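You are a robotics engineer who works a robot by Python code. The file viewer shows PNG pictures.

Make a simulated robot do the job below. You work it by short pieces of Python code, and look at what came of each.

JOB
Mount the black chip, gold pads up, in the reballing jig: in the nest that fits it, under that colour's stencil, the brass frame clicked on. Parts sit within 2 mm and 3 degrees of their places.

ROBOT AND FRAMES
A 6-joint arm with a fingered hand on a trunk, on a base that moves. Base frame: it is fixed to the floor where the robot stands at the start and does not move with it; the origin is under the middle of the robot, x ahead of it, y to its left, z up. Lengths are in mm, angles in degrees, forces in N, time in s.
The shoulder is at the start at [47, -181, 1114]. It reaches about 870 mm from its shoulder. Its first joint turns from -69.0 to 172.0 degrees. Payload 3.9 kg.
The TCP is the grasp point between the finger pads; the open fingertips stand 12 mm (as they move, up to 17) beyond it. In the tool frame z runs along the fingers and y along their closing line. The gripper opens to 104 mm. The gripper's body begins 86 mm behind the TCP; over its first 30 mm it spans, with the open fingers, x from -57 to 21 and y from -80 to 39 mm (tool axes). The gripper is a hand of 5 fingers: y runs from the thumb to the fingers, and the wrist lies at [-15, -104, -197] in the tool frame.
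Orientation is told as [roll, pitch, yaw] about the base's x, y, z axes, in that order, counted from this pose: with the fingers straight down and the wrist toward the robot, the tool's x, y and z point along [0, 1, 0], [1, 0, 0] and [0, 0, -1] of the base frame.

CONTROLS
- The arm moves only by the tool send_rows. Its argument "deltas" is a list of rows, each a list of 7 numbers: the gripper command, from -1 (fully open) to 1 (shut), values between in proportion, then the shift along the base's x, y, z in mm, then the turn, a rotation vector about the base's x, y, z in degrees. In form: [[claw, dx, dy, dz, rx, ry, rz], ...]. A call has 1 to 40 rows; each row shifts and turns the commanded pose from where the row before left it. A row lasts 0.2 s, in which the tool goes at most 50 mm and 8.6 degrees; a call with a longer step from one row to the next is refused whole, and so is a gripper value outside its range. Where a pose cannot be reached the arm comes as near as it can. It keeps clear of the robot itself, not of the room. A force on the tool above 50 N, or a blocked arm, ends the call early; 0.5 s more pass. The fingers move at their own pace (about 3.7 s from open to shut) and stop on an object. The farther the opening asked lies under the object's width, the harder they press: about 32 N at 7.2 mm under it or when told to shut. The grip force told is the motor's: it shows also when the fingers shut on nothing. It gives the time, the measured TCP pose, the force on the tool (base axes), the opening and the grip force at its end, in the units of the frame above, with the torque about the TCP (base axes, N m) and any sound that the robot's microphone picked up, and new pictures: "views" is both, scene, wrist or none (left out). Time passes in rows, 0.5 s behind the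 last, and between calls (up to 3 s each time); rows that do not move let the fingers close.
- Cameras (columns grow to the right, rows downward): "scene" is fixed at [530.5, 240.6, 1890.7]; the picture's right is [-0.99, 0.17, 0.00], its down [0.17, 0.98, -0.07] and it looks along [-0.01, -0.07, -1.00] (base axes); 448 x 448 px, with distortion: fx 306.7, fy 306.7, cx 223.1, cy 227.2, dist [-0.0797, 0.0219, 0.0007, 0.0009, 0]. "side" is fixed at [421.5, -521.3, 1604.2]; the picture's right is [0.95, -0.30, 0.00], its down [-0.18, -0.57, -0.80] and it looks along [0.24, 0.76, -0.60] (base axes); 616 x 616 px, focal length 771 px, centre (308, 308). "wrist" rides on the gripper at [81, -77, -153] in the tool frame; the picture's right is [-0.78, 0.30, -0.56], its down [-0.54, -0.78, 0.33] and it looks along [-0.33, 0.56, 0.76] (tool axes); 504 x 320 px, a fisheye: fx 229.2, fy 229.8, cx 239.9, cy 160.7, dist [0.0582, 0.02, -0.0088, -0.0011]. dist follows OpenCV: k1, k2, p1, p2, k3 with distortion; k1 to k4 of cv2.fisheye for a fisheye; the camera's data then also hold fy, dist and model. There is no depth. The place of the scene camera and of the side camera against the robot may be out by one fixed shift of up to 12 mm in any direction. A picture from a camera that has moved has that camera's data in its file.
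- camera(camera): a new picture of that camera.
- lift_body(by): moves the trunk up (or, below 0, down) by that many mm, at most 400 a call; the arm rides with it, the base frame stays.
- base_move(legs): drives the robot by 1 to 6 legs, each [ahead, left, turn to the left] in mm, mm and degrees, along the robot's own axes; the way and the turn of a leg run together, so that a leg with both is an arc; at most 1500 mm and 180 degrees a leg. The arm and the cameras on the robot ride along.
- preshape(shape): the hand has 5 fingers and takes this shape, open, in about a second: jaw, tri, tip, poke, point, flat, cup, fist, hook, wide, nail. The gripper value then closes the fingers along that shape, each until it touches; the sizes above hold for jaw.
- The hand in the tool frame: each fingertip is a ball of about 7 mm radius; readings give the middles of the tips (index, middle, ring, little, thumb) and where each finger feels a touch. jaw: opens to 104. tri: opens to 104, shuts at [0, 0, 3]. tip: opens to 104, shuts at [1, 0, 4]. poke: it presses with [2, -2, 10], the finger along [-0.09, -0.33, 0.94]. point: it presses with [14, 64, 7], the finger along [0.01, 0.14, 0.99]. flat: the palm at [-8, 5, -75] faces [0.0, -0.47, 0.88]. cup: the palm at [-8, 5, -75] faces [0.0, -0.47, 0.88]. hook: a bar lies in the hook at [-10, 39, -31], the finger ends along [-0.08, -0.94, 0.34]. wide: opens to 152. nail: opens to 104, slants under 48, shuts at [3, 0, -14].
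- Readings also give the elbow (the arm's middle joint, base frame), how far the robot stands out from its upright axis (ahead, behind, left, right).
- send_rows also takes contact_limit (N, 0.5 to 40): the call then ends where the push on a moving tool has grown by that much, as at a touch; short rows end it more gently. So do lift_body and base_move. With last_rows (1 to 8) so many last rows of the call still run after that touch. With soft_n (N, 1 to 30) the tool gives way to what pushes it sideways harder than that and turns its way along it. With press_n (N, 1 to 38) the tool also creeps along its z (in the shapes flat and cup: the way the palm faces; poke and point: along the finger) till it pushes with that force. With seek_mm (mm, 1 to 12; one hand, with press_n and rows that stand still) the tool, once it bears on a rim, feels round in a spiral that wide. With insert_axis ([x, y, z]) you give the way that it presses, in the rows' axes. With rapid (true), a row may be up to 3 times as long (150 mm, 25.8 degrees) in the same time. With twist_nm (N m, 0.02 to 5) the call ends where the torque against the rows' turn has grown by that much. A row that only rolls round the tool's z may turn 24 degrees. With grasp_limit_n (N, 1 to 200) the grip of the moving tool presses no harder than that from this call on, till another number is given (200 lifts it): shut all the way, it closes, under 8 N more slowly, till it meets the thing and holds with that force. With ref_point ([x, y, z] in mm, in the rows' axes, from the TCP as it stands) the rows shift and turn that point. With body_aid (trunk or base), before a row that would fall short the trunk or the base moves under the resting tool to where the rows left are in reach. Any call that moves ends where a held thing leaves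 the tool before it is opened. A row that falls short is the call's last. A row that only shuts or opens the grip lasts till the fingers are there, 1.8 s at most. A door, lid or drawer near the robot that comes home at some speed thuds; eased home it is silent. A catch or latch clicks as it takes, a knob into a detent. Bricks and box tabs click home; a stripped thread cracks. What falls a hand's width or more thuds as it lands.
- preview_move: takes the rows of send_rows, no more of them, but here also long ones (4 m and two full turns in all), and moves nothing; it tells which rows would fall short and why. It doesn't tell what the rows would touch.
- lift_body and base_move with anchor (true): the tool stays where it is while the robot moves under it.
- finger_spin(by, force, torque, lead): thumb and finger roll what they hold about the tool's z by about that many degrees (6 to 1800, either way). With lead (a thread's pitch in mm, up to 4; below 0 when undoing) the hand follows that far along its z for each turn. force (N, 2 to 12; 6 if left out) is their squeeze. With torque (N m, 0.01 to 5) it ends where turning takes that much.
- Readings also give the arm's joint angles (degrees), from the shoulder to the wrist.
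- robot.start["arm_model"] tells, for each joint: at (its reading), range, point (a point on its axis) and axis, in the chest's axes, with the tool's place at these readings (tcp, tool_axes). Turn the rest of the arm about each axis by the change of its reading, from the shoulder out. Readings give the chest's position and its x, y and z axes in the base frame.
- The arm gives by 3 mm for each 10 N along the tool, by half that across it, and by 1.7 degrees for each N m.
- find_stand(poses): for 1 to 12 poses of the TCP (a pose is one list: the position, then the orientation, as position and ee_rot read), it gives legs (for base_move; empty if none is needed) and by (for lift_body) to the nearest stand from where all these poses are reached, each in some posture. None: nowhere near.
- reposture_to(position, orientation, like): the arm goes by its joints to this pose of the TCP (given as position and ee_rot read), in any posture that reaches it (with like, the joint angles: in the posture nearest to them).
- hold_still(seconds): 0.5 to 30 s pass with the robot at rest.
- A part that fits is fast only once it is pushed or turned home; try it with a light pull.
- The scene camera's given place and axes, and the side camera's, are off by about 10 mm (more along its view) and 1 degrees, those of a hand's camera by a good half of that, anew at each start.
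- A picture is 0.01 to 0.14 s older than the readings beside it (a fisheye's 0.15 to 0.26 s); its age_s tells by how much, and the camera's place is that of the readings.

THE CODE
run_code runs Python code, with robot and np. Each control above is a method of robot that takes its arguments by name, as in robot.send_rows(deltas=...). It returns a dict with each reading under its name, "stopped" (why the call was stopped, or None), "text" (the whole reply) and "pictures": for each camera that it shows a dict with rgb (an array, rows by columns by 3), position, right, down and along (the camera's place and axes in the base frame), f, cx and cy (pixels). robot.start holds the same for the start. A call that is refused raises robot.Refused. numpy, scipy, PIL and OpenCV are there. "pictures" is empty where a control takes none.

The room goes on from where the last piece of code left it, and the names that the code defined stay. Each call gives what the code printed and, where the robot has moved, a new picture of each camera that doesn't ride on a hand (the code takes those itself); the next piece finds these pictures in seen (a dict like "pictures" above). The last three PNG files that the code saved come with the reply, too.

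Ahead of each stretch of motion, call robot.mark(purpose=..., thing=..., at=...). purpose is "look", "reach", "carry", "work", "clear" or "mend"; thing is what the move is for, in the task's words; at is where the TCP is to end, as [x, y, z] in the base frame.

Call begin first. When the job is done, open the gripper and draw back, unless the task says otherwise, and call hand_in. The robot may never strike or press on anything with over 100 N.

Request:
begin()

```text
The code runs in /workdir/runs/start0.
time_s: 0.0
position: [485.2, -295.7, 1065.4]
ee_rot: [0.1, 0.1, -0.1]
wrist_force: [0.9, -0.5, -1.4]
moment: [-0.03, 0.01, -0.01]
opening: 103.4
finger_force: 0.1
shape: jaw
fingertips: [[5.6, 57.9, 2.8], [-11.3, 59.5, 3.7], [-27.7, 59.1, 0.0], [-44.0, 56.8, -18.8], [0.0, -58.9, 1.5]]
joint angles: [4.8, 146.6, 0.0, 128.9, 101.9, -25.5, 53.7]
elbow: [91.3, -363.1, 1389.9]
trunk travel left (down, up): [-225.0, 232.0]
robot x, y, heading: [0.2, -1.3, 0.2]
stands out: [561.0, 284.0, 284.0, 442.0]
chest position: [9.5, -3.6, 1119.8]
chest axes: [[0.9898, 0.0004, -0.1427], [0.0, 1.0, 0.003], [0.1427, -0.0029, 0.9898]]
at 0 s; pictures: scene, side
```

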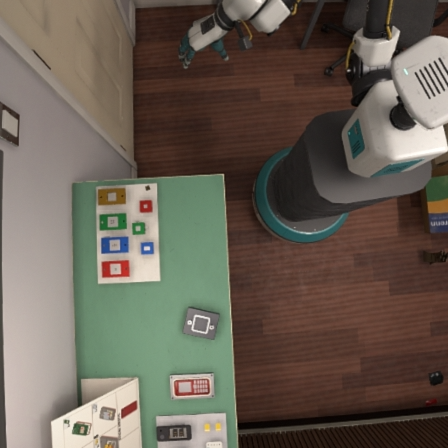

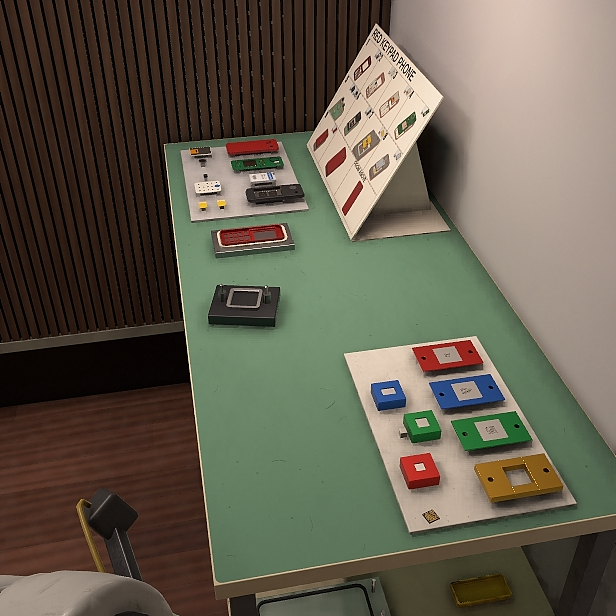

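```python
from PIL import Image
import cv2, json
S=robot.start
print(S.keys())
for k,v in S['pictures'].items():
    print(k,{a:b for a,b in v.items() if a!='rgb'})
print(S['arm_model'])
def crop(rgb,box,s,name):
    im=Image.fromarray(rgb).crop(box); im=im.resize((im.width*s,im.height*s),Image.BICUBIC); im.save(name)
crop(S['pictures']['side']['rgb'],(330,320,590,550),5,'a.png')
crop(S['pictures']['side']['rgb'],(190,260,310,340),9,'b.png')
crop(S['pictures']['scene']['rgb'],(70,165,240,355),6,'c.png')
```

```text
dict_keys(['stopped', 'text', 'time_s', 'position', 'ee_rot', 'wrist_force', 'moment', 'opening', 'finger_force', 'shape', 'fingertips', 'joint angles', 'elbow', 'trunk travel left (down, up)', 'robot x, y, heading', 'stands out', 'chest position', 'chest axes', 'pictures', 'arm_model'])
scene {'position': array([ 530.5,  240.6, 1890.7]), 'right': array([-0.9853,  0.1708,  0.    ]), 'down': array([ 0.1703,  0.9826, -0.0734]), 'along': array([-0.0125, -0.0723, -0.9973]), 'f': 306.7, 'cx': 223.1, 'cy': 227.2, 'fy': 306.7, 'dist': array([-0.0797,  0.0219,  0.0007,  0.0009,  0.    ]), 'model': 'radial', 'age_s': 0.116}
wrist {'position': array([ 407.8, -214.8, 1218.5]), 'right': array([ 0.2963, -0.7765,  0.5561]), 'down': array([-0.7766, -0.5349, -0.333 ]), 'along': array([ 0.556 , -0.3332, -0.7616]), 'f': 229.2, 'cx': 239.9, 'cy': 160.7, 'fy': 229.8, 'dist': array([ 0.0582,  0.02  , -0.0088, -0.0011]), 'model': 'fisheye', 'age_s': 0.249}
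side {'position': array([ 421.5, -521.3, 1604.2]), 'right': array([ 0.954 , -0.2998,  0.    ]), 'down': array([-0.1793, -0.5707, -0.8013]), 'along': array([ 0.2402,  0.7645, -0.5982]), 'f': 770.7, 'cx': 308.0, 'cy': 308.0, 'age_s': 0.105}
{'at': [4.85, 146.61, 0.0, 128.9, 101.91, -25.47, 53.67], 'range': [[-66.0, 170.0], [-23.0, 147.0], [0.0, 0.0], [2.0, 144.0], [-164.0, 164.0], [-115.0, 115.0], [-172.0, 172.0]], 'point': [[38.4, -108.3, 1.2], [38.4, -178.0, 1.4], [31.3, -232.4, 84.2], [44.4, -359.3, 279.8], [141.0, -338.7, 256.5], [345.1, -304.3, 197.9], [384.1, -304.5, 159.2]], 'axis': [[-0.0004, -1.0, 0.0029], [-0.9963, 0.0002, -0.0857], [0.0, 0.0, 0.0], [-0.0468, 0.8365, 0.5459], [0.8205, 0.3439, -0.4566], [0.5672, -0.59, 0.5747], [0.7099, -0.0036, -0.7043]], 'slides': [False, False, False, False, False, False, False], 'tcp': [476.7, -290.2, 17.5], 'tool_axes': [[0.0005, 1.0, -0.0047], [0.9897, 0.0002, 0.143], [0.143, -0.0047, -0.9897]]}
at 0 s; pictures: a.png, b.png, c.png
```

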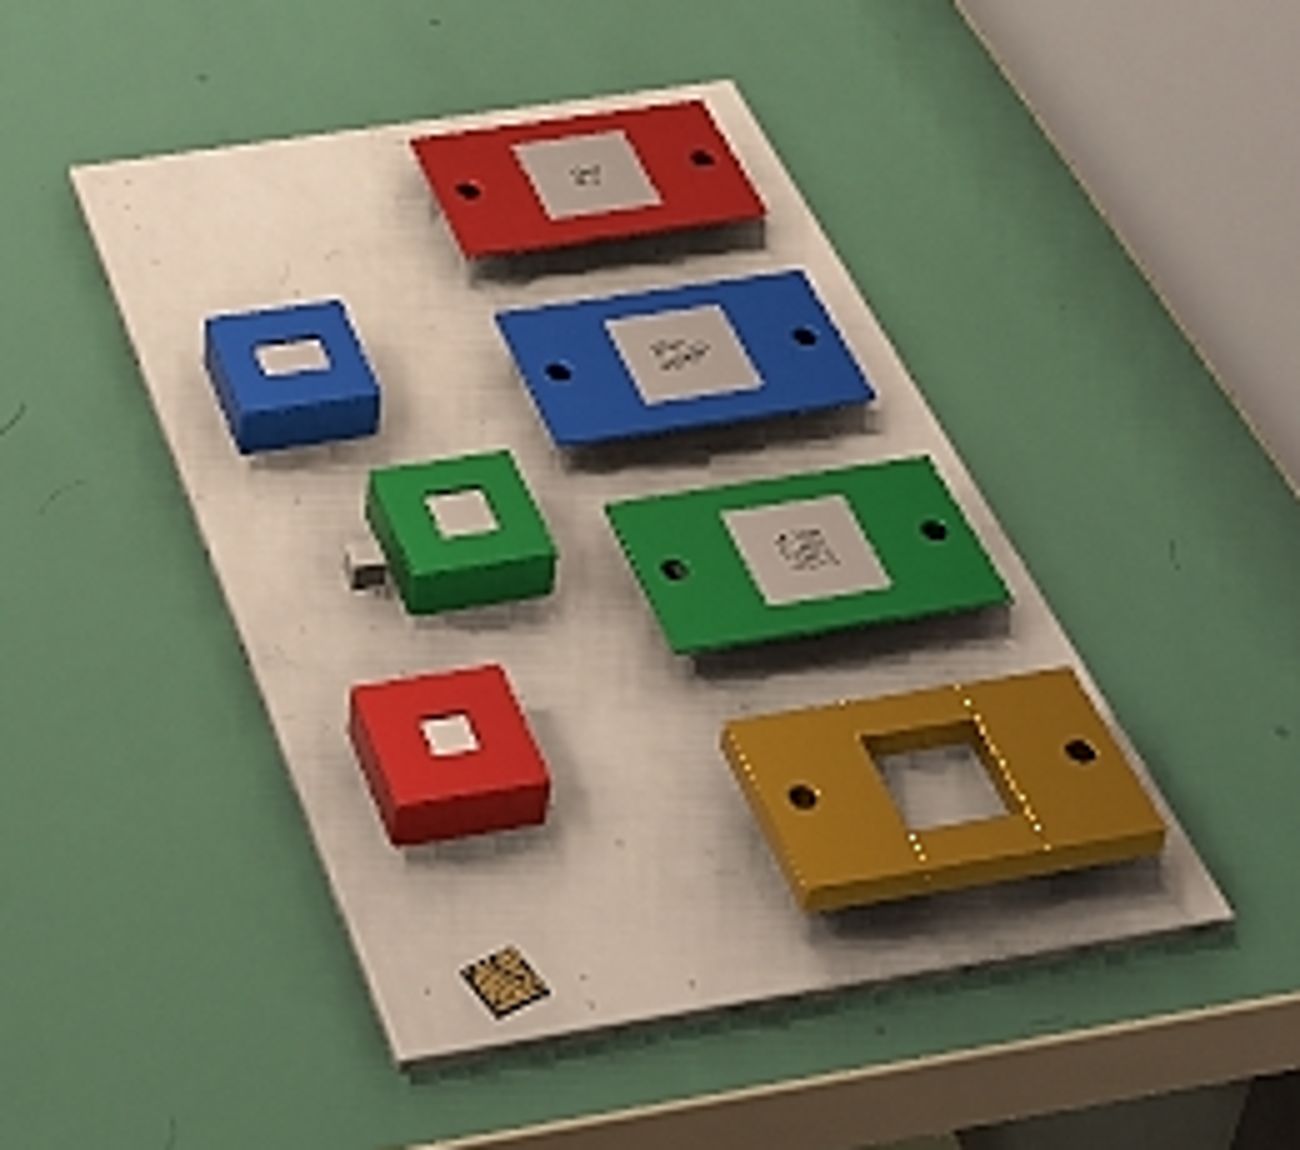

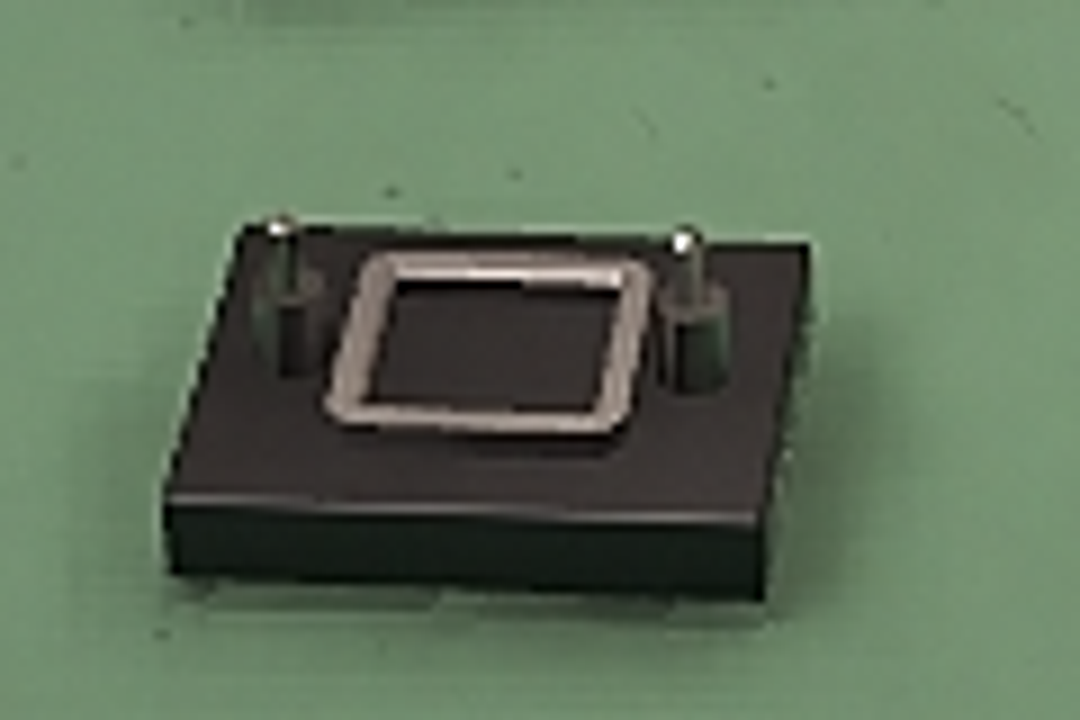

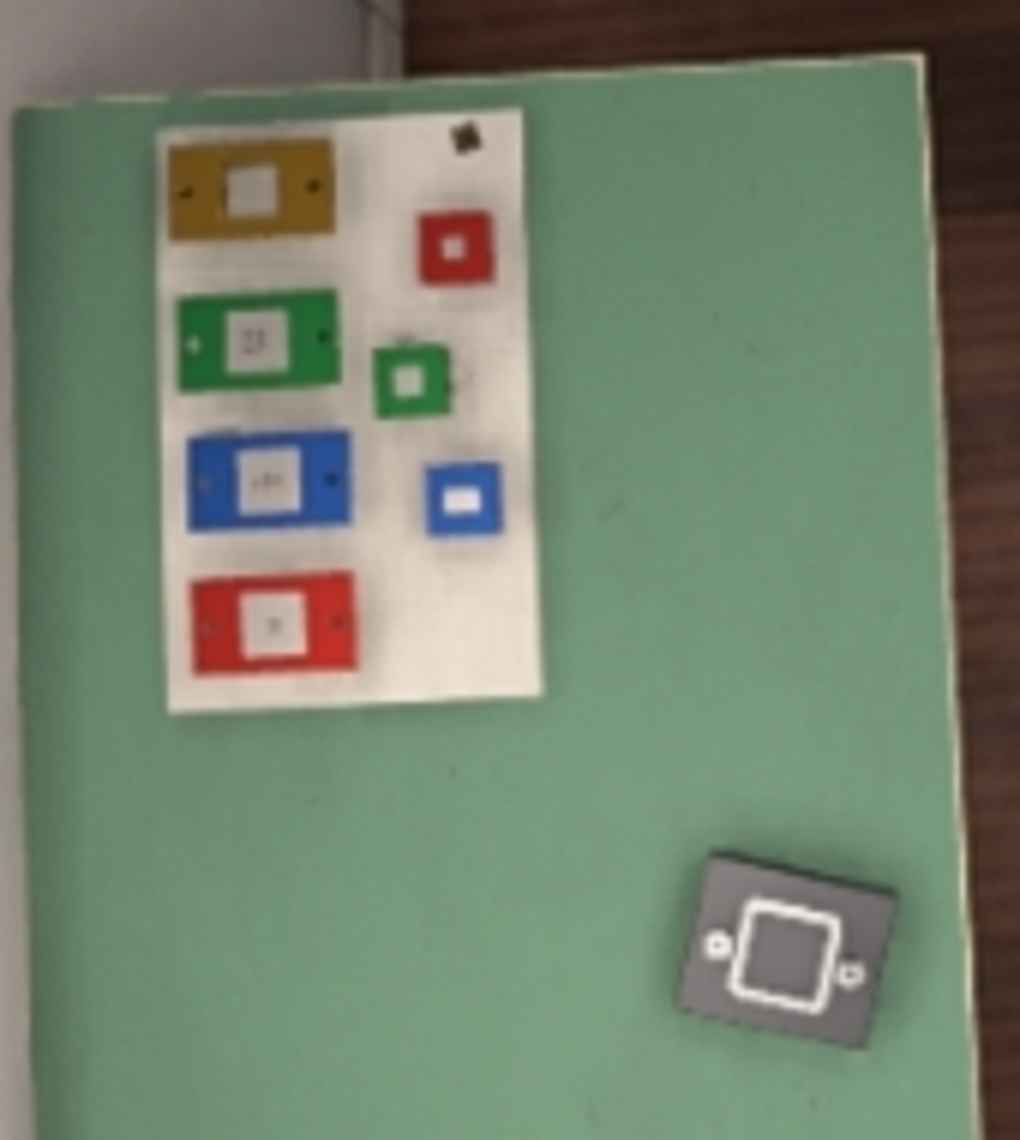

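```python
from scipy.spatial.transform import Rotation as Rot
from scipy.optimize import least_squares
np.set_printoptions(precision=2,suppress=True,linewidth=160)
def camR(c): 
    M=np.array([c['right'],c['down'],c['along']],float)
    u,s,vt=np.linalg.svd(M); return u@vt
def Kof(c): return np.array([[c['f'],0,c['cx']],[0,c.get('fy',c['f']),c['cy']],[0,0,1.]])
def undist(c,uv):
    uv=np.array(uv,float).reshape(-1,1,2)
    if c.get('model')=='fisheye': n=cv2.fisheye.undistortPoints(uv,Kof(c),np.array(c['dist'],float))
    else: n=cv2.undistortPoints(uv,Kof(c),np.array(c.get('dist',np.zeros(5)),float))
    return n.reshape(-1,2)
def ray(c,uv):
    n=undist(c,uv); d=np.c_[n,np.ones(len(n))]@camR(c)
    return d/np.linalg.norm(d,axis=1)[:,None]
def proj(c,P):
    P=np.array(P,float).reshape(-1,3); q=(P-c['position'])@camR(c).T
    if c.get('model')=='fisheye':
        r=np.hypot(q[:,0],q[:,1]); th=np.arctan2(r,q[:,2]); k=c['dist']
        td=th*(1+k[0]*th**2+k[1]*th**4+k[2]*th**6+k[3]*th**8); s=td/np.maximum(r,1e-9)
        return np.c_[c['f']*q[:,0]*s+c['cx'],c['fy']*q[:,1]*s+c['cy']]
    return cv2.projectPoints(q,np.zeros(3),np.zeros(3),Kof(c),np.array(c.get('dist',np.zeros(5)),float))[0].reshape(-1,2)
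def onz(c,uv,z):
    d=ray(c,uv); p=np.array(c['position']); return p+d*((z-p[2])/d[:,2])[:,None]
def tri(obs):
    A=np.zeros((3,3));b=np.zeros(3)
    for c,uv in obs:
        d=ray(c,uv)[0]; M=np.eye(3)-np.outer(d,d); A+=M; b+=M@c['position']
    P=np.linalg.solve(A,b)
    return P,[np.linalg.norm(np.cross(P-c['position'],ray(c,uv)[0])) for c,uv in obs]
def avg(cam,n=8):
    ps=[robot.camera(camera=cam)['pictures'][cam] for i in range(n)]
    c=dict(ps[-1]); c['fl']=np.mean([p['rgb'].astype(float) for p in ps],0); c['rgb']=np.clip(c['fl']+.5,0,255).astype(np.uint8); return c
sc0=avg('scene',12); sd0=avg('side',12); w0=avg('wrist',4)
from PIL import ImageDraw
def view(c,box,s,name,pts=None,lines=None,gamma=1.0,grid=0):
    rgb=c['fl'] if 'fl' in c else c['rgb'].astype(float)
    rgb=np.clip(255*(rgb/255)**gamma,0,255).astype(np.uint8)
    box=[int(b) for b in box]
    im=Image.fromarray(rgb).crop(box); im=im.resize((im.width*s,im.height*s),Image.BICUBIC)
    d=ImageDraw.Draw(im)
    T=lambda p:((p[0]-box[0]+.5)*s,(p[1]-box[1]+.5)*s)
    if grid:
        for u in range(box[0]//grid*grid,box[2],grid):
            x=T((u,0))[0]; d.line([(x,0),(x,8)],fill=(255,255,0)); d.text((x+2,8),str(u),fill=(255,255,0))
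        for v in range(box[1]//grid*grid,box[3],grid):
            y=T((0,v))[1]; d.line([(0,y),(8,y)],fill=(255,255,0)); d.text((10,y-4),str(v),fill=(255,255,0))
    if pts is not None:
        for p in pts:
            x,y=T(p); d.ellipse([x-2,y-2,x+2,y+2],outline=(255,0,255))
    if lines is not None:
        for L in lines: d.line([T(p) for p in L],fill=(0,255,255))
    im.save(name)
view(sd0,(360,370,460,535),8,'a.png',grid=10)
view(sd0,(200,270,290,335),13,'b.png',gamma=0.6,grid=10)
view(w0,(0,0,504,320),2,'c.png')
```

```text
at 0 s; pictures: a.png, b.png, c.png
```

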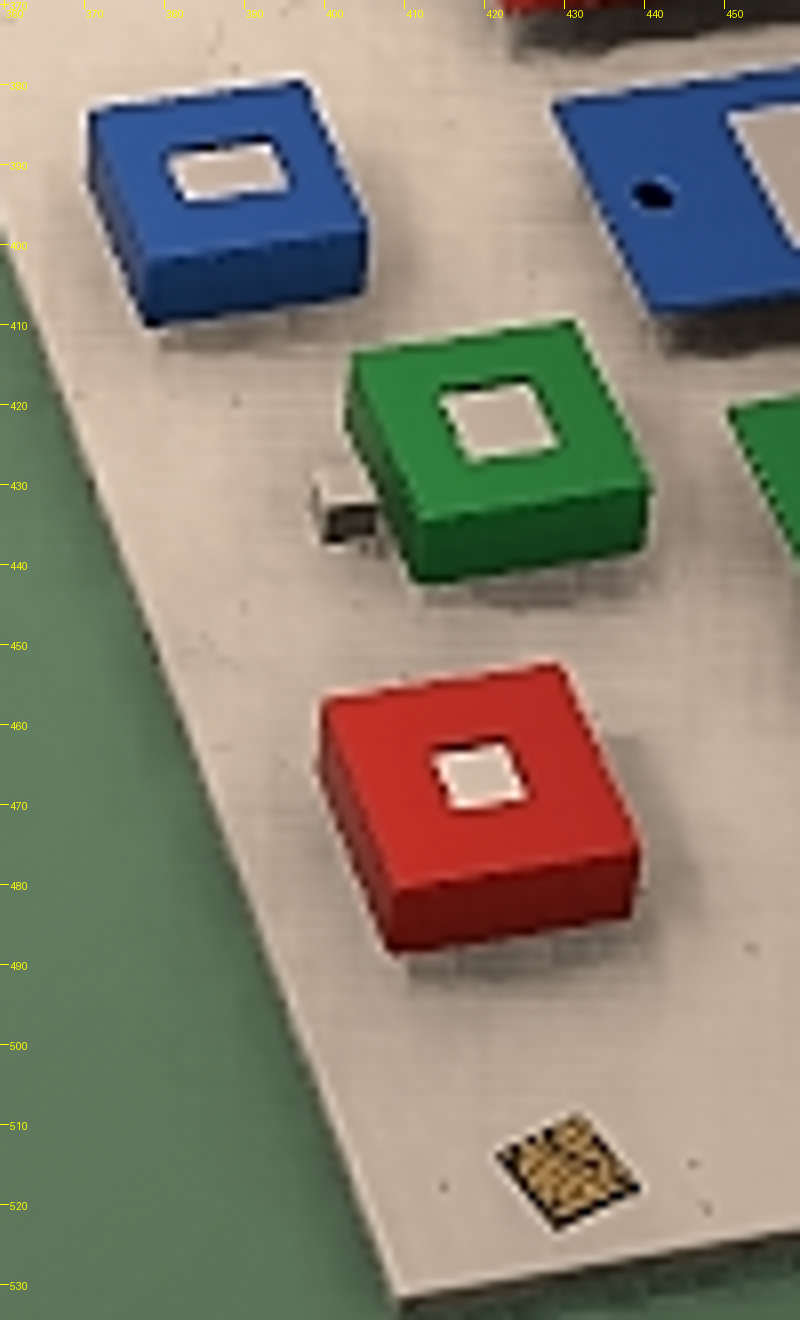

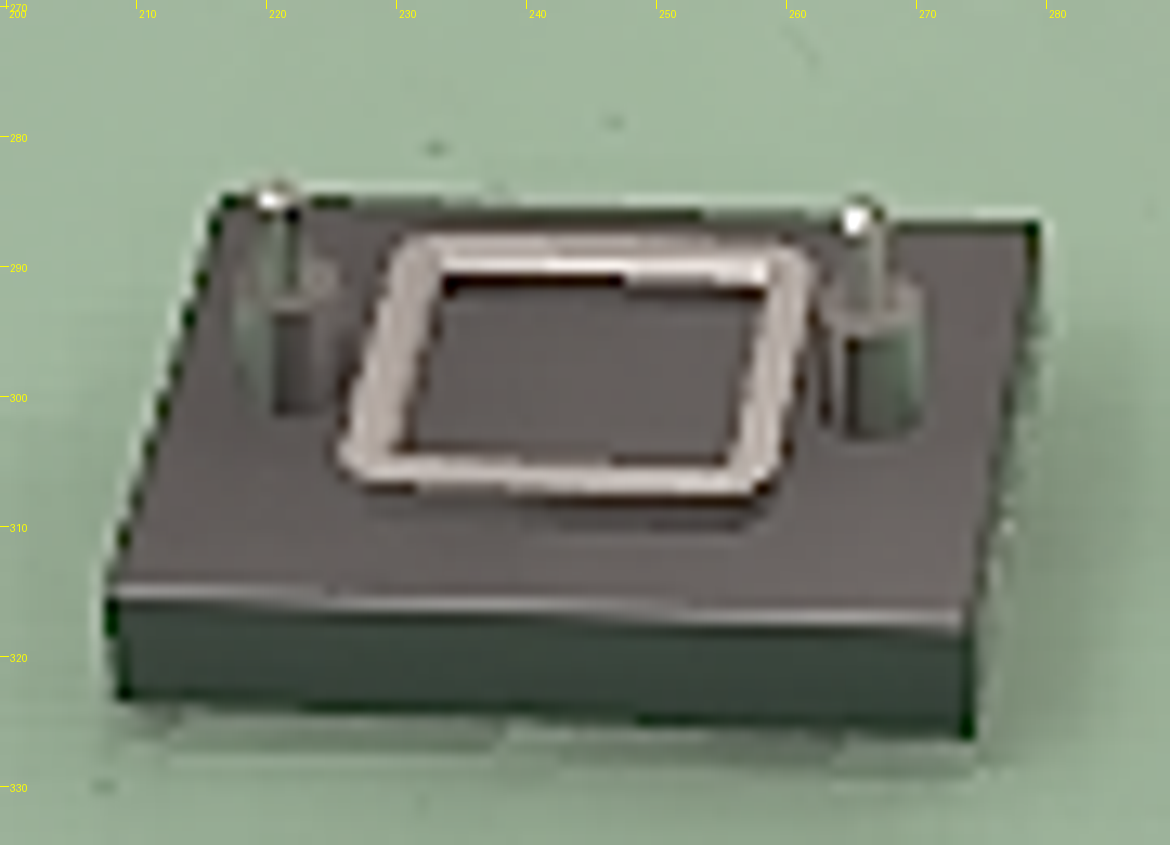

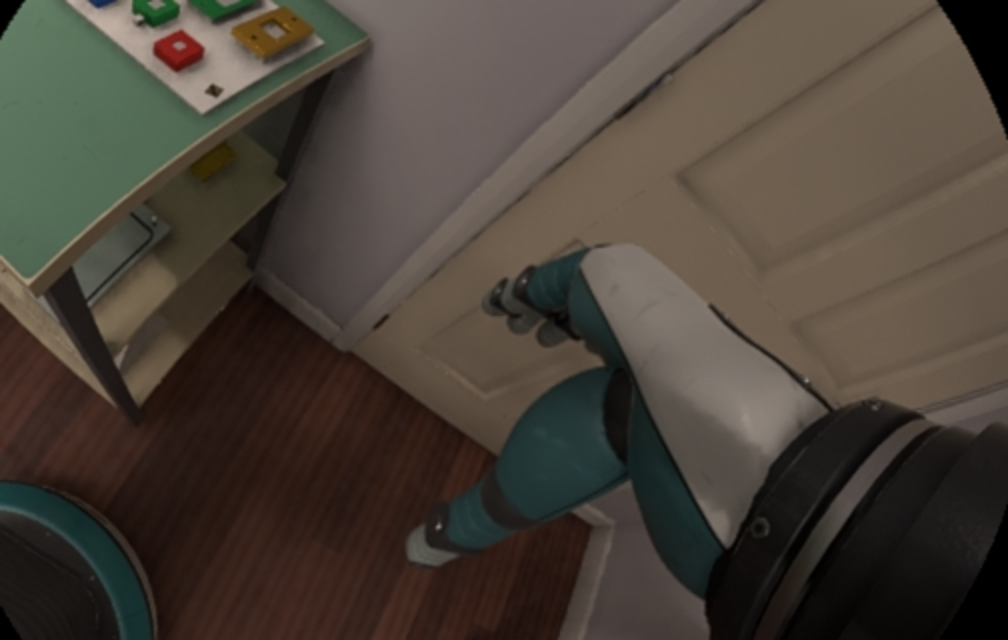

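```python
SD=lambda x,y:(330+x/5-.5,320+y/5-.5)
SC=lambda x,y:(70+x/6-.5,165+y/6-.5)
SJ=lambda x,y:(200+x/13-.5,270+y/13-.5)
F={'tray_nr':(SD(400,1062),SC(522,108)),'tray_fr':(SD(1234,913),SC(156,130)),'tray_fl':(SD(733,80),SC(168,714)),'tray_nl':(SD(70,169),SC(543,693)),
'chip':(SD(505,982),SC(466,138)),'redn':(SD(450,733),SC(454,247)),'greenn':(SD(462,510),SC(409,381)),'bluen':(SD(292,355),SC(461,499)),
'reds':(SD(588,175),SC(273,625)),'blues':(SD(683,354),SC(269,481)),'greens':(SD(806,549),SC(257,341)),'fh1':(SD(803,797),SC(315,186)),'fh2':(SD(1080,751),SC(184,192)),
'jig_nr':(SJ(107,590),SC(897,893)),'jig_fr':(SJ(972,617),SC(711,853)),'jig_fl':(SJ(1040,224),SC(677,1008)),'jig_nl':(SJ(217,198),SC(865,1050)),
'tab_nr':((215,584),SC(923,55))}
for k,(a,b) in F.items():
    P,e=tri([(sd0,a),(sc0,b)]); print(k,P,np.round(e,1))
```

```text
tray_nr [708.98 -22.2  861.98] [7. 7.]
tray_fr [917.2  -44.99 866.37] [8.3 8.3]
tray_fl [956.35 283.38 862.64] [10.4 10.4]
tray_nl [746.67 305.94 860.08] [9.2 9.2]
chip [741.97  -9.9  863.92] [7.8 7.8]
redn [754.67  53.42 878.54] [7.8 7.8]
greenn [790.03 123.3  878.72] [8.5 8.5]
bluen [770.8  192.65 878.19] [9.1 9.1]
reds [886.33 243.91 873.32] [9.7 9.7]
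blues [876.73 164.78 874.35] [9.3 9.3]
greens [872.17  86.4  875.51] [8.8 8.8]
fh1 [826.35   6.63 881.96] [7.7 7.7]
fh2 [898.37  -2.02 884.18] [9. 9.]
jig_nr [569.88 445.06 870.76] [9.7 9.7]
jig_fr [667.02 406.19 873.23] [9.1 9.1]
jig_fl [699.1  486.88 870.36] [10. 10.]
jig_nl [601.31 527.26 867.36] [10.4 10.4]
tab_nr [479.14 -16.08 853.02] [6. 6.]
at 0 s; pictures: none, as the robot has not moved
```

```python
A8=lambda x,y:(360+x/8-.5,370+y/8-.5)
def quad(c,uv,z,name=''):
    P=onz(c,uv,z); e=np.roll(P,-1,0)-P
    print(name,'c',P.mean(0),'len',np.linalg.norm(e,axis=1),'ang',np.degrees(np.arctan2(e[:,1],e[:,0]))); return P
quad(sd0,[A8(*p) for p in [(557,1231),(641,1189),(578,1113),(497,1154)]],864,'chip')
quad(sd0,[A8(*p) for p in [(470,463),(560,450),(528,372),(438,384)]],878,'gp')
quad(sd0,[A8(*p) for p in [(453,810),(527,798),(505,735),(430,746)]],878,'rp')
quad(sd0,[A8(*p) for p in [(183,202),(292,190),(272,135),(165,146)]],878,'bp')
quad(sd0,[A8(*p) for p in [(420,520),(655,485),(575,319),(352,352)]],878,'gn')
quad(sd0,[SD(*p) for p in [(676,655),(1015,602),(928,455),(604,505)]],875,'gs')
quad(sd0,[SD(*p) for p in [(805,885),(1168,826),(1071,666),(722,722)]],882,'fr')
quad(sd0,[SJ(*p) for p in [(107,590),(972,617),(1040,224),(217,198)]],871,'jig')
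quad(sd0,[SJ(*p) for p in [(393,455),(725,466),(770,268),(443,255)]],876,'jigin')
print(onz(sd0,[SJ(275,197),SJ(858,215)],893))
view(sd0,(420,365,570,515),8,'a.png',grid=10)
view(sd0,(390,400,450,455),18,'b.png',grid=10)
view(w0,(30,0,180,70),8,'c.png',gamma=.8)
```

```text
chip c [733.71  -9.73 864.  ] len [15.27 15.74 14.96 15.57] ang [  12.02  100.93 -167.31  -80.21]
gp c [781.11 123.51 878.  ] len [15.33 18.2  15.48 18.37] ang [ -6.38  82.17 172.95 -97.35]
rp c [746.53  54.11 878.  ] len [11.9  12.92 12.12 13.11] ang [ -5.78  80.83 173.27 -98.17]
bp c [761.29 192.44 878.  ] len [19.16 14.05 18.96 14.21] ang [ -8.47  81.55 171.04 -99.25]
gn c [781.26 123.29 878.  ] len [39.78 39.16 38.9  38.97] ang [ -6.15  84.46 174.13 -96.84]
gs c [862.02  85.22 875.  ] len [92.05 54.75 91.71 54.18] ang [ -5.99  83.96 174.37 -96.39]
fr c [853.75   3.24 882.  ] len [92.12 52.33 92.4  51.74] ang [ -6.3   84.35 174.07 -95.33]
jig c [624.35 465.86 871.  ] len [104.89  82.37 105.25  82.73] ang [ -20.38   68.55  159.42 -111.2 ]
jigin c [624.89 467.84 876.  ] len [40.77 41.83 41.32 42.35] ang [ -20.62   67.95  158.65 -111.29]
[[591.92 489.54 893.  ]
 [659.71 464.18 893.  ]]
at 0 s; pictures: a.png, b.png, c.png
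```

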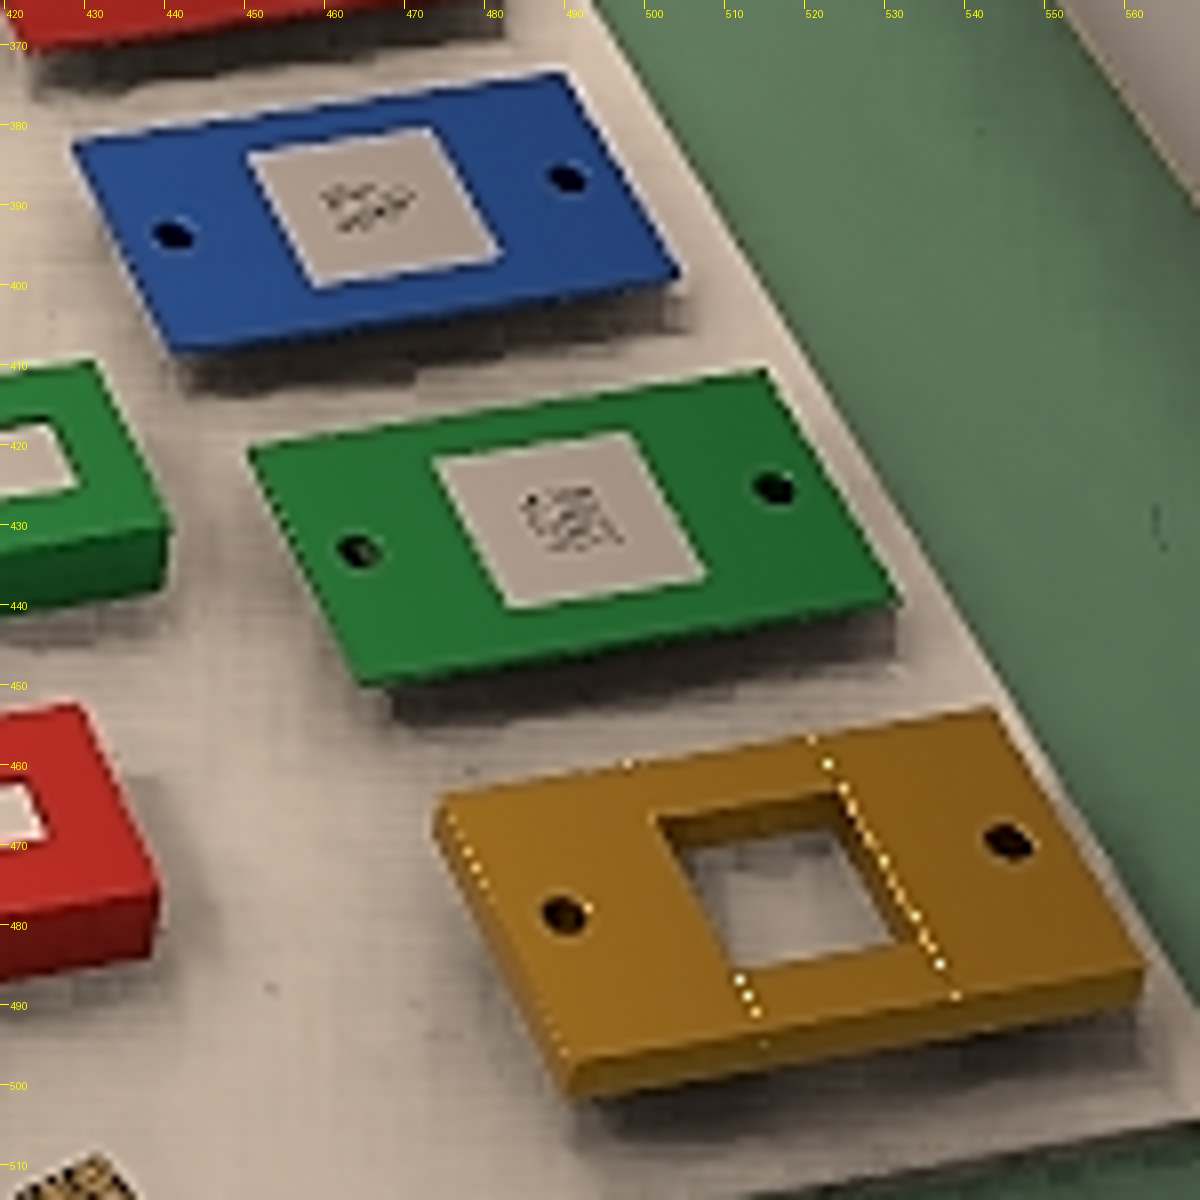

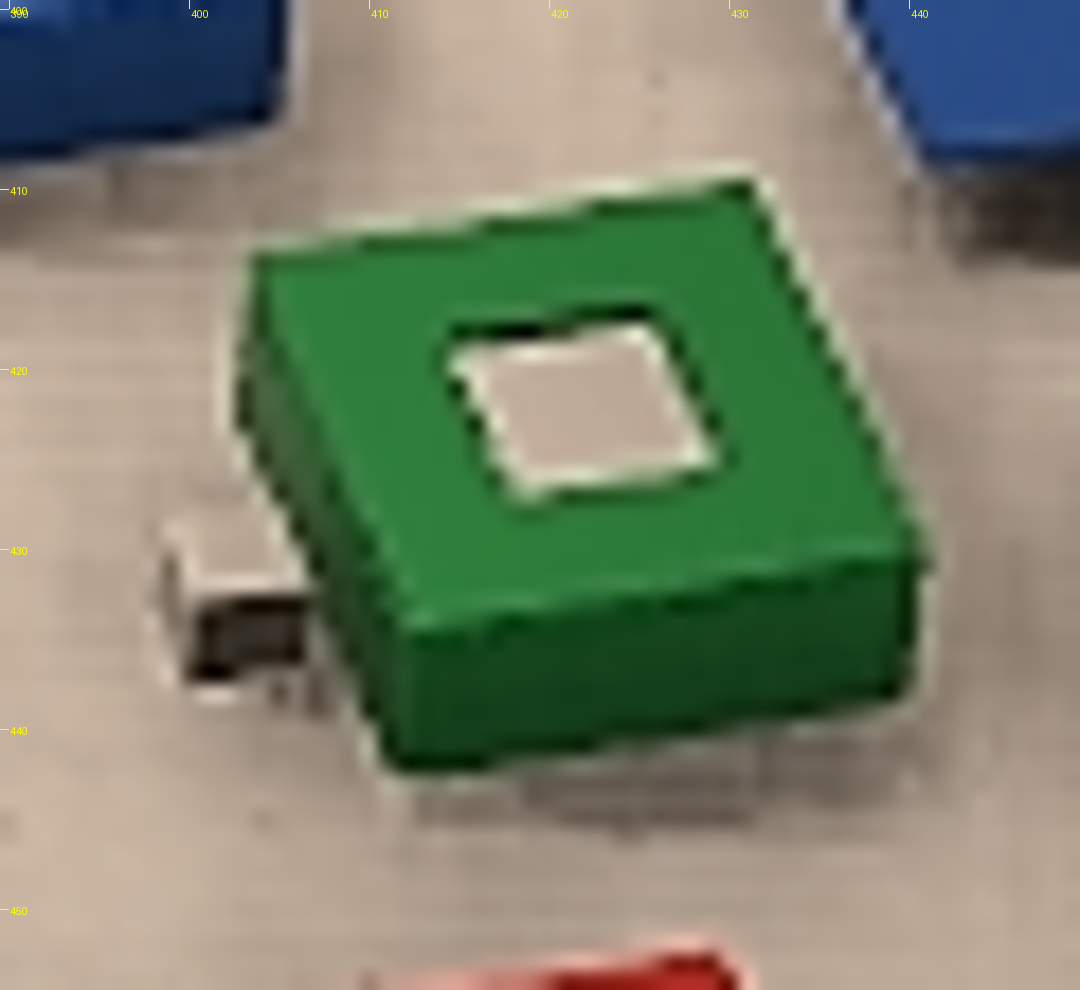

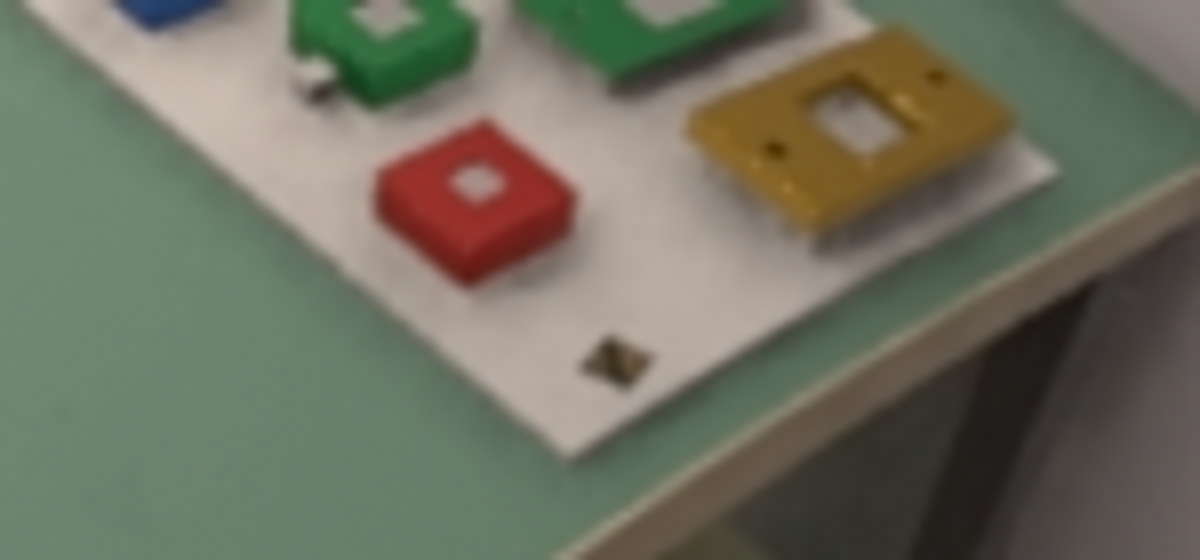

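```python
AM=S['arm_model']
R0=np.array([[0,1,0],[1,0,0],[0,0,-1.]]).T  # columns = tool axes
def Rtool(e): return Rot.from_euler('xyz',e,degrees=True).as_matrix()@R0
def eul(R): return Rot.from_matrix(R@R0.T).as_euler('xyz',degrees=True)
def fk(q,pts=False):
    R=np.eye(3);t=np.zeros(3);PP=[]
    for i in range(7):
        a=np.array(AM['axis'][i]); p=np.array(AM['point'][i]); PP.append(R@p+t)
        if np.linalg.norm(a)<.5: continue
        Ri=Rot.from_rotvec(a/np.linalg.norm(a)*np.radians(q[i]-AM['at'][i])).as_matrix()
        t=t+R@(p-Ri@p); R=R@Ri
    o=(R@np.array(AM['tcp'])+t,R@np.array(AM['tool_axes']).T)
    return o+(np.array(PP),) if pts else o
CP=np.array(S['chest position']); CA=np.array(S['chest axes']).T
p,R=fk(AM['at']); print(CP+CA@p, eul(CA@R))
lo=np.array([r[0] for r in AM['range']]);hi=np.array([r[1] for r in AM['range']]); idx=[0,1,3,4,5,6]
def ik(P,e,stand,q0=AM['at'],dz=0):
    Rb=Rot.from_euler('z',stand[2],degrees=True).as_matrix(); cp=Rb@CP+[stand[0],stand[1],dz]; ca=Rb@CA
    pt=ca.T@(np.array(P)-cp); Rt=ca.T@Rtool(e)
    def f(x):
        q=np.zeros(7);q[idx]=x;p,R=fk(q); return np.r_[p-pt,300*Rot.from_matrix(R@Rt.T).as_rotvec()]
    r=least_squares(f,np.clip(np.array(q0)[idx],lo[idx]+.1,hi[idx]-.1),bounds=(lo[idx],hi[idx]),max_nfev=60)
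    q=np.zeros(7);q[idx]=r.x
    return q,np.linalg.norm(r.fun),cp+fk(q,True)[2]@ca.T,np.linalg.svd(r.jac)[1][-1]
poses=[[785,123,875,0,0,84],[630,466,885,0,0,69.5],[738,-10,865,0,0,102],[866,86,875,0,0,84],[858,3,880,0,0,84]]
poses+= [[p[0],p[1],p[2]+90]+p[3:] for p in poses]
print(robot.find_stand(poses=poses)['text'])
for st in [(150,250,0),(150,350,-6),(170,450,-6),(170,450,-20),(150,300,10)]:
    print(st)
    for p in poses[:5]+poses[6:7]:
        q,e,PP,sv=ik(p[:3],p[3:],st); print('  ',q.round(0),round(e,1),PP[3].round(0),round(sv,2))
```

```text
[ 483.83 -293.66 1068.23] [-0.1  -0.02  0.01]
legs: None
by: None
(150, 250, 0)
   [-42. 147.   0.  96.  37.  43.  42.] 134.1 [ 429. -112. 1271.] 1.63
   [-21. 147.   0. 139.  63.  29.  31.] 335.0 [ 361. -112. 1342.] 0.55
   [-53. 147.   0.  71.  19.  66.  41.] 50.9 [ 455. -112. 1224.] 1.53
   [-48. 147.   0.  81.  38.  50.  43.] 166.4 [ 445. -112. 1245.] 1.55
   [-55. 147.   0.  65.  33.  60.  49.] 118.5 [ 459. -112. 1215.] 1.32
   [ -9. 147.   0. 141.  53.  27.  49.] 322.1 [ 307. -112. 1372.] 0.45
(150, 350, -6)
   [-45. 147.   0.  87.  33.  50.  41.] 133.2 [ 399.  -40. 1256.] 1.69
   [-22. 147.   0. 139.  58.  28.  30.] 283.5 [ 325.  -32. 1340.] 0.52
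   [-60. 147.   0.  56.  19.  77.  36.] 67.4 [ 427.  -43. 1192.] 1.19
   [-52. 147.   0.  73.  36.  57.  41.] 176.8 [ 413.  -41. 1229.] 1.46
   [-60. 147.   0.  55.  33.  67.  46.] 139.9 [ 427.  -43. 1191.] 1.08
   [-10. 147.   0. 140.  50.  27.  46.] 270.9 [ 273.  -27. 1370.] 0.46
(170, 450, -6)
   [-54. 147.   0.  67.  27.  63.  48.] 74.4 [ 438.   58. 1218.] 1.4
   [-24. 147.   0. 135.  52.  24.  36.] 190.9 [ 350.   67. 1335.] 0.46
   [ -29.  141.    0.   92.  164.  -50. -123.] 186.0 [ 356.   38. 1300.] 1.18
   [-62. 147.   0.  51.  33.  70.  46.] 125.8 [ 450.   57. 1180.] 0.99
   [-66. 147.   0.  39.  29.  74.  50.] 110.0 [ 453.   56. 1162.] 0.7
   [-12. 147.   0. 137.  43.  25.  52.] 177.8 [ 301.   72. 1366.] 0.45
(170, 450, -20)
   [-44. 147.   0.  90.  33.  52.  30.] 207.0 [ 314.   13. 1263.] 1.76
   [-22. 147.   0. 142.  53.  28.  23.] 275.6 [ 247.   37. 1339.] 0.47
   [-56. 147.   0.  62.  19.  74.  24.] 159.5 [ 338.    4. 1208.] 1.33
   [-48. 147.   0.  81.  36.  56.  28.] 263.1 [ 323.    9. 1246.] 1.6
   [-54. 147.   0.  66.  34.  63.  31.] 237.4 [ 335.    5. 1217.] 1.34
   [-10. 147.   0. 144.  47.  29.  38.] 264.6 [ 198.   55. 1370.] 0.46
(150, 300, 10)
   [-52. 147.   0.  72.  26.  55.  61.] 8.7 [ 511.   -4. 1229.] 1.5
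   [-23. 147.   0. 132.  56.  23.  46.] 227.2 [ 426.  -19. 1337.] 0.47
   [ -23.  129.    0.   95.  164.  -51. -109.] 105.3 [ 404. -102. 1277.] 0.84
   [-65. 147.   0.  46.  32.  69.  61.] 42.0 [ 530.   -0. 1168.] 0.88
   [-66. 143.   0.  39.  27.  74.  62.] 37.0 [ 522.  -20. 1159.] 0.71
   [-11. 147.   0. 134.  45.  21.  64.] 211.8 [ 378.  -27. 1367.] 0.39
at 0 s; pictures: scene, side
```

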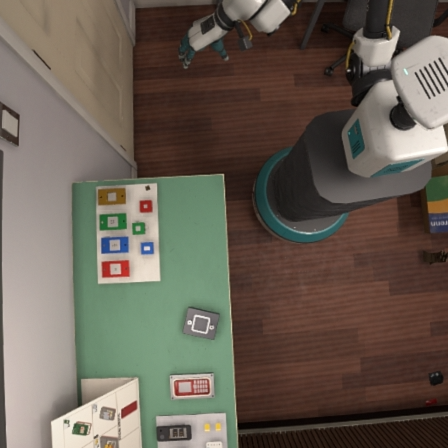

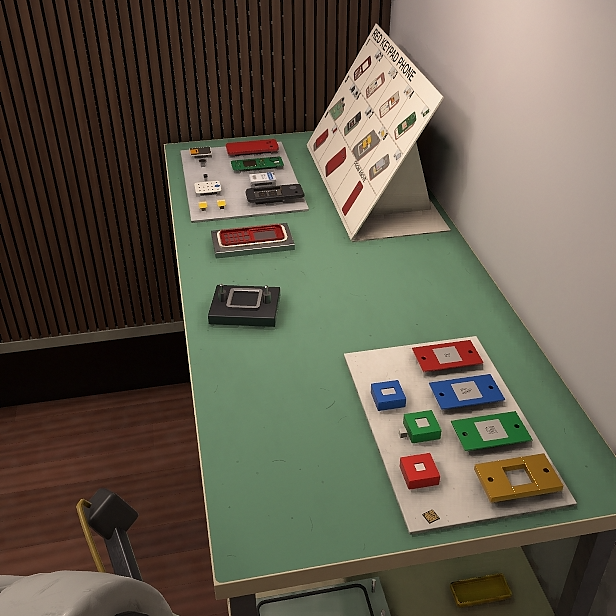

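```python
import time
AX=[np.array(a)/max(np.linalg.norm(a),1e-9) for a in AM['axis']]; PT=[np.array(p) for p in AM['point']]
KK=[np.array([[0,-a[2],a[1]],[a[2],0,-a[0]],[-a[1],a[0],0]]) for a in AX]; K2=[k@k for k in KK]
TA=np.array(AM['tool_axes']).T; u_,s_,v_=np.linalg.svd(TA); TA=u_@v_; TC=np.array(AM['tcp']); I3=np.eye(3)
def fkj(q):
    R=I3;t=np.zeros(3);A=[];P=[]
    for i in idx:
        A.append(R@AX[i]);P.append(R@PT[i]+t); th=np.radians(q[i]-AM['at'][i])
        Ri=I3+np.sin(th)*KK[i]+(1-np.cos(th))*K2[i]; t=t+R@(PT[i]-Ri@PT[i]); R=R@Ri
    p=R@TC+t; A=np.array(A);P=np.array(P)
    return p,R@TA,np.r_[np.cross(A,p-P).T,300*A.T],P
def ik2(P,e,stand,q0,dz=0):
    c,s=np.cos(np.radians(stand[2])),np.sin(np.radians(stand[2])); Rb=np.array([[c,-s,0],[s,c,0],[0,0,1]]); cp=Rb@CP+[stand[0],stand[1],dz]; ca=Rb@CA
    pt=ca.T@(np.array(P)-cp); Rt=ca.T@Rtool(e); q=np.array(q0,float)
    for it in range(30):
        p,R,J,PP=fkj(q); er=np.r_[pt-p,300*cv2.Rodrigues(Rt@R.T)[0].ravel()]
        if np.linalg.norm(er)<.5: break
        d=np.degrees(J.T@np.linalg.solve(J@J.T+100*np.eye(6),er)); d*=min(1,25/np.abs(d).max()); q[idx]+=d
    return q,np.linalg.norm(er),cp+PP@ca.T,np.linalg.svd(J)[1][-1]
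nrm=np.array([-np.cos(np.radians(-6)),-np.sin(np.radians(-6))]); tdir=np.array([np.cos(np.radians(84)),np.sin(np.radians(84))])
t0=time.time();res=[]
PS=[poses[i] for i in (1,2,3,4,6,9)]
for gap in (330,380,450):
  for al in range(0,600,75):
    for h in range(20,100,10):
      for dz in (0,-100,100):
        xy=np.array([475,-16])+tdir*al+nrm*gap; st=(xy[0],xy[1],h); m=1e9;sv=1e9
        for p in PS:
            q,e,PP,s=ik2(p[:3],p[3:],st,[-20,130,0,90,60,30,60],dz)
            if e>1: m=-1e3;break
            m=min(m,(q-lo)[idx].min(),(hi-q)[idx].min()); sv=min(sv,s)
            if m<-15:break
        if m>-15: res.append((round(m,1),round(sv),gap,al,h,dz))
res.sort(reverse=True); print(time.time()-t0); 
for r in res[:25]: print(r)
```

```text
2.196495771408081
at 0 s; pictures: none, as the robot has not moved
```

```python
rng=np.random.default_rng(0)
def allik(P,e,st,dz=0,n=30):
    out=[]
    for k in range(n):
        q0=lo+(hi-lo)*rng.random(7); q,er,PP,s=ik2(P,e,st,q0,dz); q=(q+180)%360-180
        if er<1 and q[3]>0 and not any(np.abs(q-o[0]).max()<3 for o in out): out.append((q,min((q-lo)[idx].min(),(hi-q)[idx].min()),PP[2],s))
    return sorted(out,key=lambda o:-o[1])
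for st in [(170,300,50),(180,400,30),(170,250,75)]:
    print(st)
    for p in poses[:5]:
        for o in allik(p[:3],p[3:],st)[:3]: print('  ',p[:2],o[0].round(0),round(o[1]),o[2].round(0),round(o[3]))
```

```text
(170, 300, 50)
   [630, 466] [ -17.  133.    0.  122. -102.   13. -133.] 14 [ 603.  158. 1308.] 14
   [630, 466] [  20.   62.    0.  123. -115.   79. -168.] 4 [603.  80. 968.] 51
   [630, 466] [ -18.  145.    0.  125. -129.    8.  -97.] 2 [ 579.  209. 1346.] 10
(180, 400, 30)
   [630, 466] [-25. 138.   0. 125. -43.  -1. 153.] 9 [ 562.  157. 1305.] 22
   [630, 466] [-25. 132.   0. 136.  12. -12.  94.] 8 [ 563.  129. 1284.] 26
   [630, 466] [  29.   37.    0.  122. -120.   98.  171.] 1 [516. 154. 878.] 80
   [866, 86] [  64.   62.    0.   19. -115.  104.   74.] 11 [ 584.   85. 1055.] 24
   [866, 86] [  54.   61.    0.   51.   80. -106.  -78.] 9 [ 573.   82. 1026.] 31
   [866, 86] [-58. 114.   0.  36.  12.  81.  61.] 8 [ 579.   70. 1140.] 33
(170, 250, 75)
   [858, 3] [-144.   83.    0.   29.  -88. -105. -125.] -78 [ 664.  121. 1135.] 10
   [858, 3] [-147.   84.    0.   29.  -85. -105. -126.] -81 [ 665.  124. 1133.] 9
   [858, 3] [-180.   93.    0.   31.  -51. -114. -123.] -114 [ 669.  133. 1103.] 10
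at 0 s; pictures: none, as the robot has not moved
```

```python
def fkB(Q):
    n=len(Q);R=np.tile(I3,(n,1,1));t=np.zeros((n,3));A=[];P=[]
    for i in idx:
        A.append(R@AX[i]);P.append(R@PT[i]+t); th=np.radians(Q[:,i]-AM['at'][i])[:,None,None]
        Ri=I3+np.sin(th)*KK[i]+(1-np.cos(th))*K2[i]; t=t+np.einsum('nij,nj->ni',R,PT[i]-Ri@PT[i]); R=R@Ri
    p=R@TC+t; A=np.stack(A,1);P=np.stack(P,1)
    return p,R@TA,np.concatenate([np.cross(A,p[:,None]-P),300*A],2).transpose(0,2,1),P
def ikB(pose,ST,Q0,its=25):
    Rb=Rot.from_euler('z',ST[:,2:3],degrees=True).as_matrix(); cp=Rb@CP+ST[:,[0,1,3]]; ca=Rb@CA
    pt=np.einsum('nji,nj->ni',ca,np.array(pose[:3])-cp); Rt=ca.transpose(0,2,1)@Rtool(pose[3:]); Q=np.array(Q0,float)*np.ones((len(ST),1))
    for it in range(its):
        p,R,J,PP=fkB(Q); er=np.c_[pt-p,300*Rot.from_matrix(Rt@R.transpose(0,2,1)).as_rotvec()]
        d=np.degrees(np.einsum('nji,nj->ni',J,np.linalg.solve(J@J.transpose(0,2,1)+50*np.eye(6),er[...,None])[...,0])); d*=np.minimum(1,25/np.maximum(np.abs(d).max(1),1e-9))[:,None]; Q[:,idx]+=d
    m=np.minimum((Q-lo)[:,idx].min(1),(hi-Q)[:,idx].min(1)); e=np.linalg.norm(er,axis=1); m[e>1.5]=-999
    return Q,m,np.linalg.svd(J)[1][:,-1],cp[:,None]+np.einsum('nij,nkj->nki',ca,PP)
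G=np.array([(gap,al,h,dz) for gap in (320,360,420) for al in range(0,560,50) for h in range(-10,70,5) for dz in (0,100,200)],float)
ST=np.c_[np.array([475,-16])+G[:,1:2]*tdir+G[:,0:1]*nrm,G[:,2:]]
t0=time.time()
def interp(a,b,n): return [list(np.array(a)+(np.array(b)-np.array(a))*k/n) for k in range(1,n+1)]
path=[poses[4],poses[9],poses[2],poses[3],poses[0],poses[5]]+interp(poses[5],poses[6],6)+[poses[1]]
for q0 in ([-50,125,0,50,20,70,60],[60,40,0,40,-110,90,70],[55,40,0,55,80,-100,-80],[-30,130,0,80,-160,-50,-120],[-30,130,0,80,160,-50,-120],[60,10,0,50,-90,90,120]):
    Q=q0;M=[];SV=[];EZ=[]
    for k,p in enumerate(path):
        Q,m,sv,PP=ikB(p,ST,Q,20 if k==0 else 8);M.append(m);SV.append(sv);EZ.append(PP[:,2,2])
    M=np.array(M).min(0);SV=np.array(SV).min(0);EZ=np.array(EZ).min(0)
    print(q0,time.time()-t0)
    for i in np.argsort(-M)[:5]: print('  ',G[i],ST[i,:2].round(0),M[i].round(1),SV[i].round(0),EZ[i].round(0),Q[i].round(0))
```

```text
[-50, 125, 0, 50, 20, 70, 60] 1.7395870685577393
   [360.   0.  45.   0.] [117.  22.] -3.5 0.0 933.0 [  60.   -2.    0.   71. -167.   88.  160.]
   [320.  50.  50. 200.] [162.  67.] -6.0 19.0 1028.0 [  33.    4.    0.   78. -163.   69.  159.]
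   [360.  50.  55. 200.] [122.  71.] -20.3 11.0 1039.0 [  34.   14.    0.   75. -155.   66.  160.]
   [420.   0.  50.   0.] [57. 28.] -26.3 1.0 1091.0 [-52. 173.   0.  80.  61.  14.  97.]
   [360.   0.  55. 200.] [117.  22.] -36.5 24.0 1266.0 [-73. 184.   0.  74. 150.  14.  20.]
[60, 40, 0, 40, -110, 90, 70] 3.139923572540283
   [360. 200.  35. 100.] [138. 221.] 9.2 24.0 926.0 [  32.    5.    0.   99. -155.   91.  152.]
   [360. 100.  50. 200.] [127. 121.] 8.9 24.0 1026.0 [  30.   13.    0.   82. -154.   69.  158.]
   [360. 100.  45. 200.] [127. 121.] 5.8 19.0 1028.0 [  33.    6.    0.   78. -158.   69.  153.]
   [360.  50.  50. 200.] [122.  71.] 4.9 32.0 1043.0 [  37.    8.    0.   71. -159.   66.  156.]
   [320. 250.  30. 100.] [183. 266.] 4.8 14.0 906.0 [  25.    1.    0.  110. -157.   96.  149.]
[55, 40, 0, 55, 80, -100, -80] 4.432301044464111
   [360.   0.  55. 200.] [117.  22.] 18.0 29.0 1043.0 [ 42.  -4.   0.  69.   5. -66. -14.]
   [360. 150.  45. 200.] [133. 171.] 14.7 21.0 1011.0 [ 26.  -7.   0.  95.   8. -78. -24.]
   [360.  50.  50. 200.] [122.  71.] 14.2 37.0 1033.0 [ 37.  -8.   0.  77.   4. -70. -18.]
   [360.   0.  50. 200.] [117.  22.] 11.9 40.0 1047.0 [ 45. -10.   0.  62.   2. -64. -16.]
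   [360. 100.  45. 200.] [127. 121.] 10.7 35.0 1025.0 [ 32. -11.   0.  84.   4. -74. -23.]
[-30, 130, 0, 80, -160, -50, -120] 5.673755884170532
   [360.   0.  55. 200.] [117.  22.] -34.9 25.0 1237.0 [ -75.  181.    0.   56. -120.  -10.  -71.]
   [360.  50.  50. 200.] [122.  71.] -35.7 23.0 1236.0 [-72. 181.   0.  63. -97. -11. -98.]
   [360. 100.  45. 200.] [127. 121.] -35.9 18.0 1217.0 [ -70.  180.    0.   71.  -79.  -15. -121.]
   [320. 150.  40. 200.] [172. 167.] -38.4 29.0 1276.0 [ -67.  182.    0.   85.  -51.  -22. -153.]
   [320. 200.  35. 200.] [178. 216.] -38.7 34.0 1248.0 [ -66.  183.    0.   91.  -50.  -26. -159.]
[-30, 130, 0, 80, 160, -50, -120] 7.01764440536499
   [360.   0.  40.   0.] [117.  22.] -56.9 47.0 1197.0 [-53. 201.   0.  60. 217. -25. -37.]
   [320.  50.  50. 200.] [162.  67.] -57.5 1.0 1019.0 [ 33. -13.   0.  82.  -1. -71. -18.]
   [320. 100.  45. 200.] [167. 117.] -58.6 20.0 1012.0 [ 28. -16.   0.  89.  -2. -75. -24.]
   [360.   0.  35.   0.] [117.  22.] -59.6 48.0 1176.0 [-55. 206.   0.  53. 216. -28. -34.]
   [360.   0.  30.   0.] [117.  22.] -63.9 32.0 1145.0 [-58. 211.   0.  46. 213. -31. -30.]
[60, 10, 0, 50, -90, 90, 120] 8.366329669952393
   [360. 200.  35. 100.] [138. 221.] 9.2 24.0 926.0 [  32.    5.    0.   99. -155.   91.  152.]
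   [360. 100.  50. 200.] [127. 121.] 8.9 24.0 1026.0 [  30.   13.    0.   82. -154.   69.  158.]
   [360. 100.  45. 200.] [127. 121.] 5.8 19.0 1028.0 [  33.    6.    0.   78. -158.   69.  153.]
   [360.  50.  50. 200.] [122.  71.] 4.9 32.0 1043.0 [  37.    8.    0.   71. -159.   66.  156.]
   [320. 250.  30. 100.] [183. 266.] 4.8 14.0 906.0 [  25.    1.    0.  110. -157.   96.  149.]
at 0 s; pictures: none, as the robot has not moved
```

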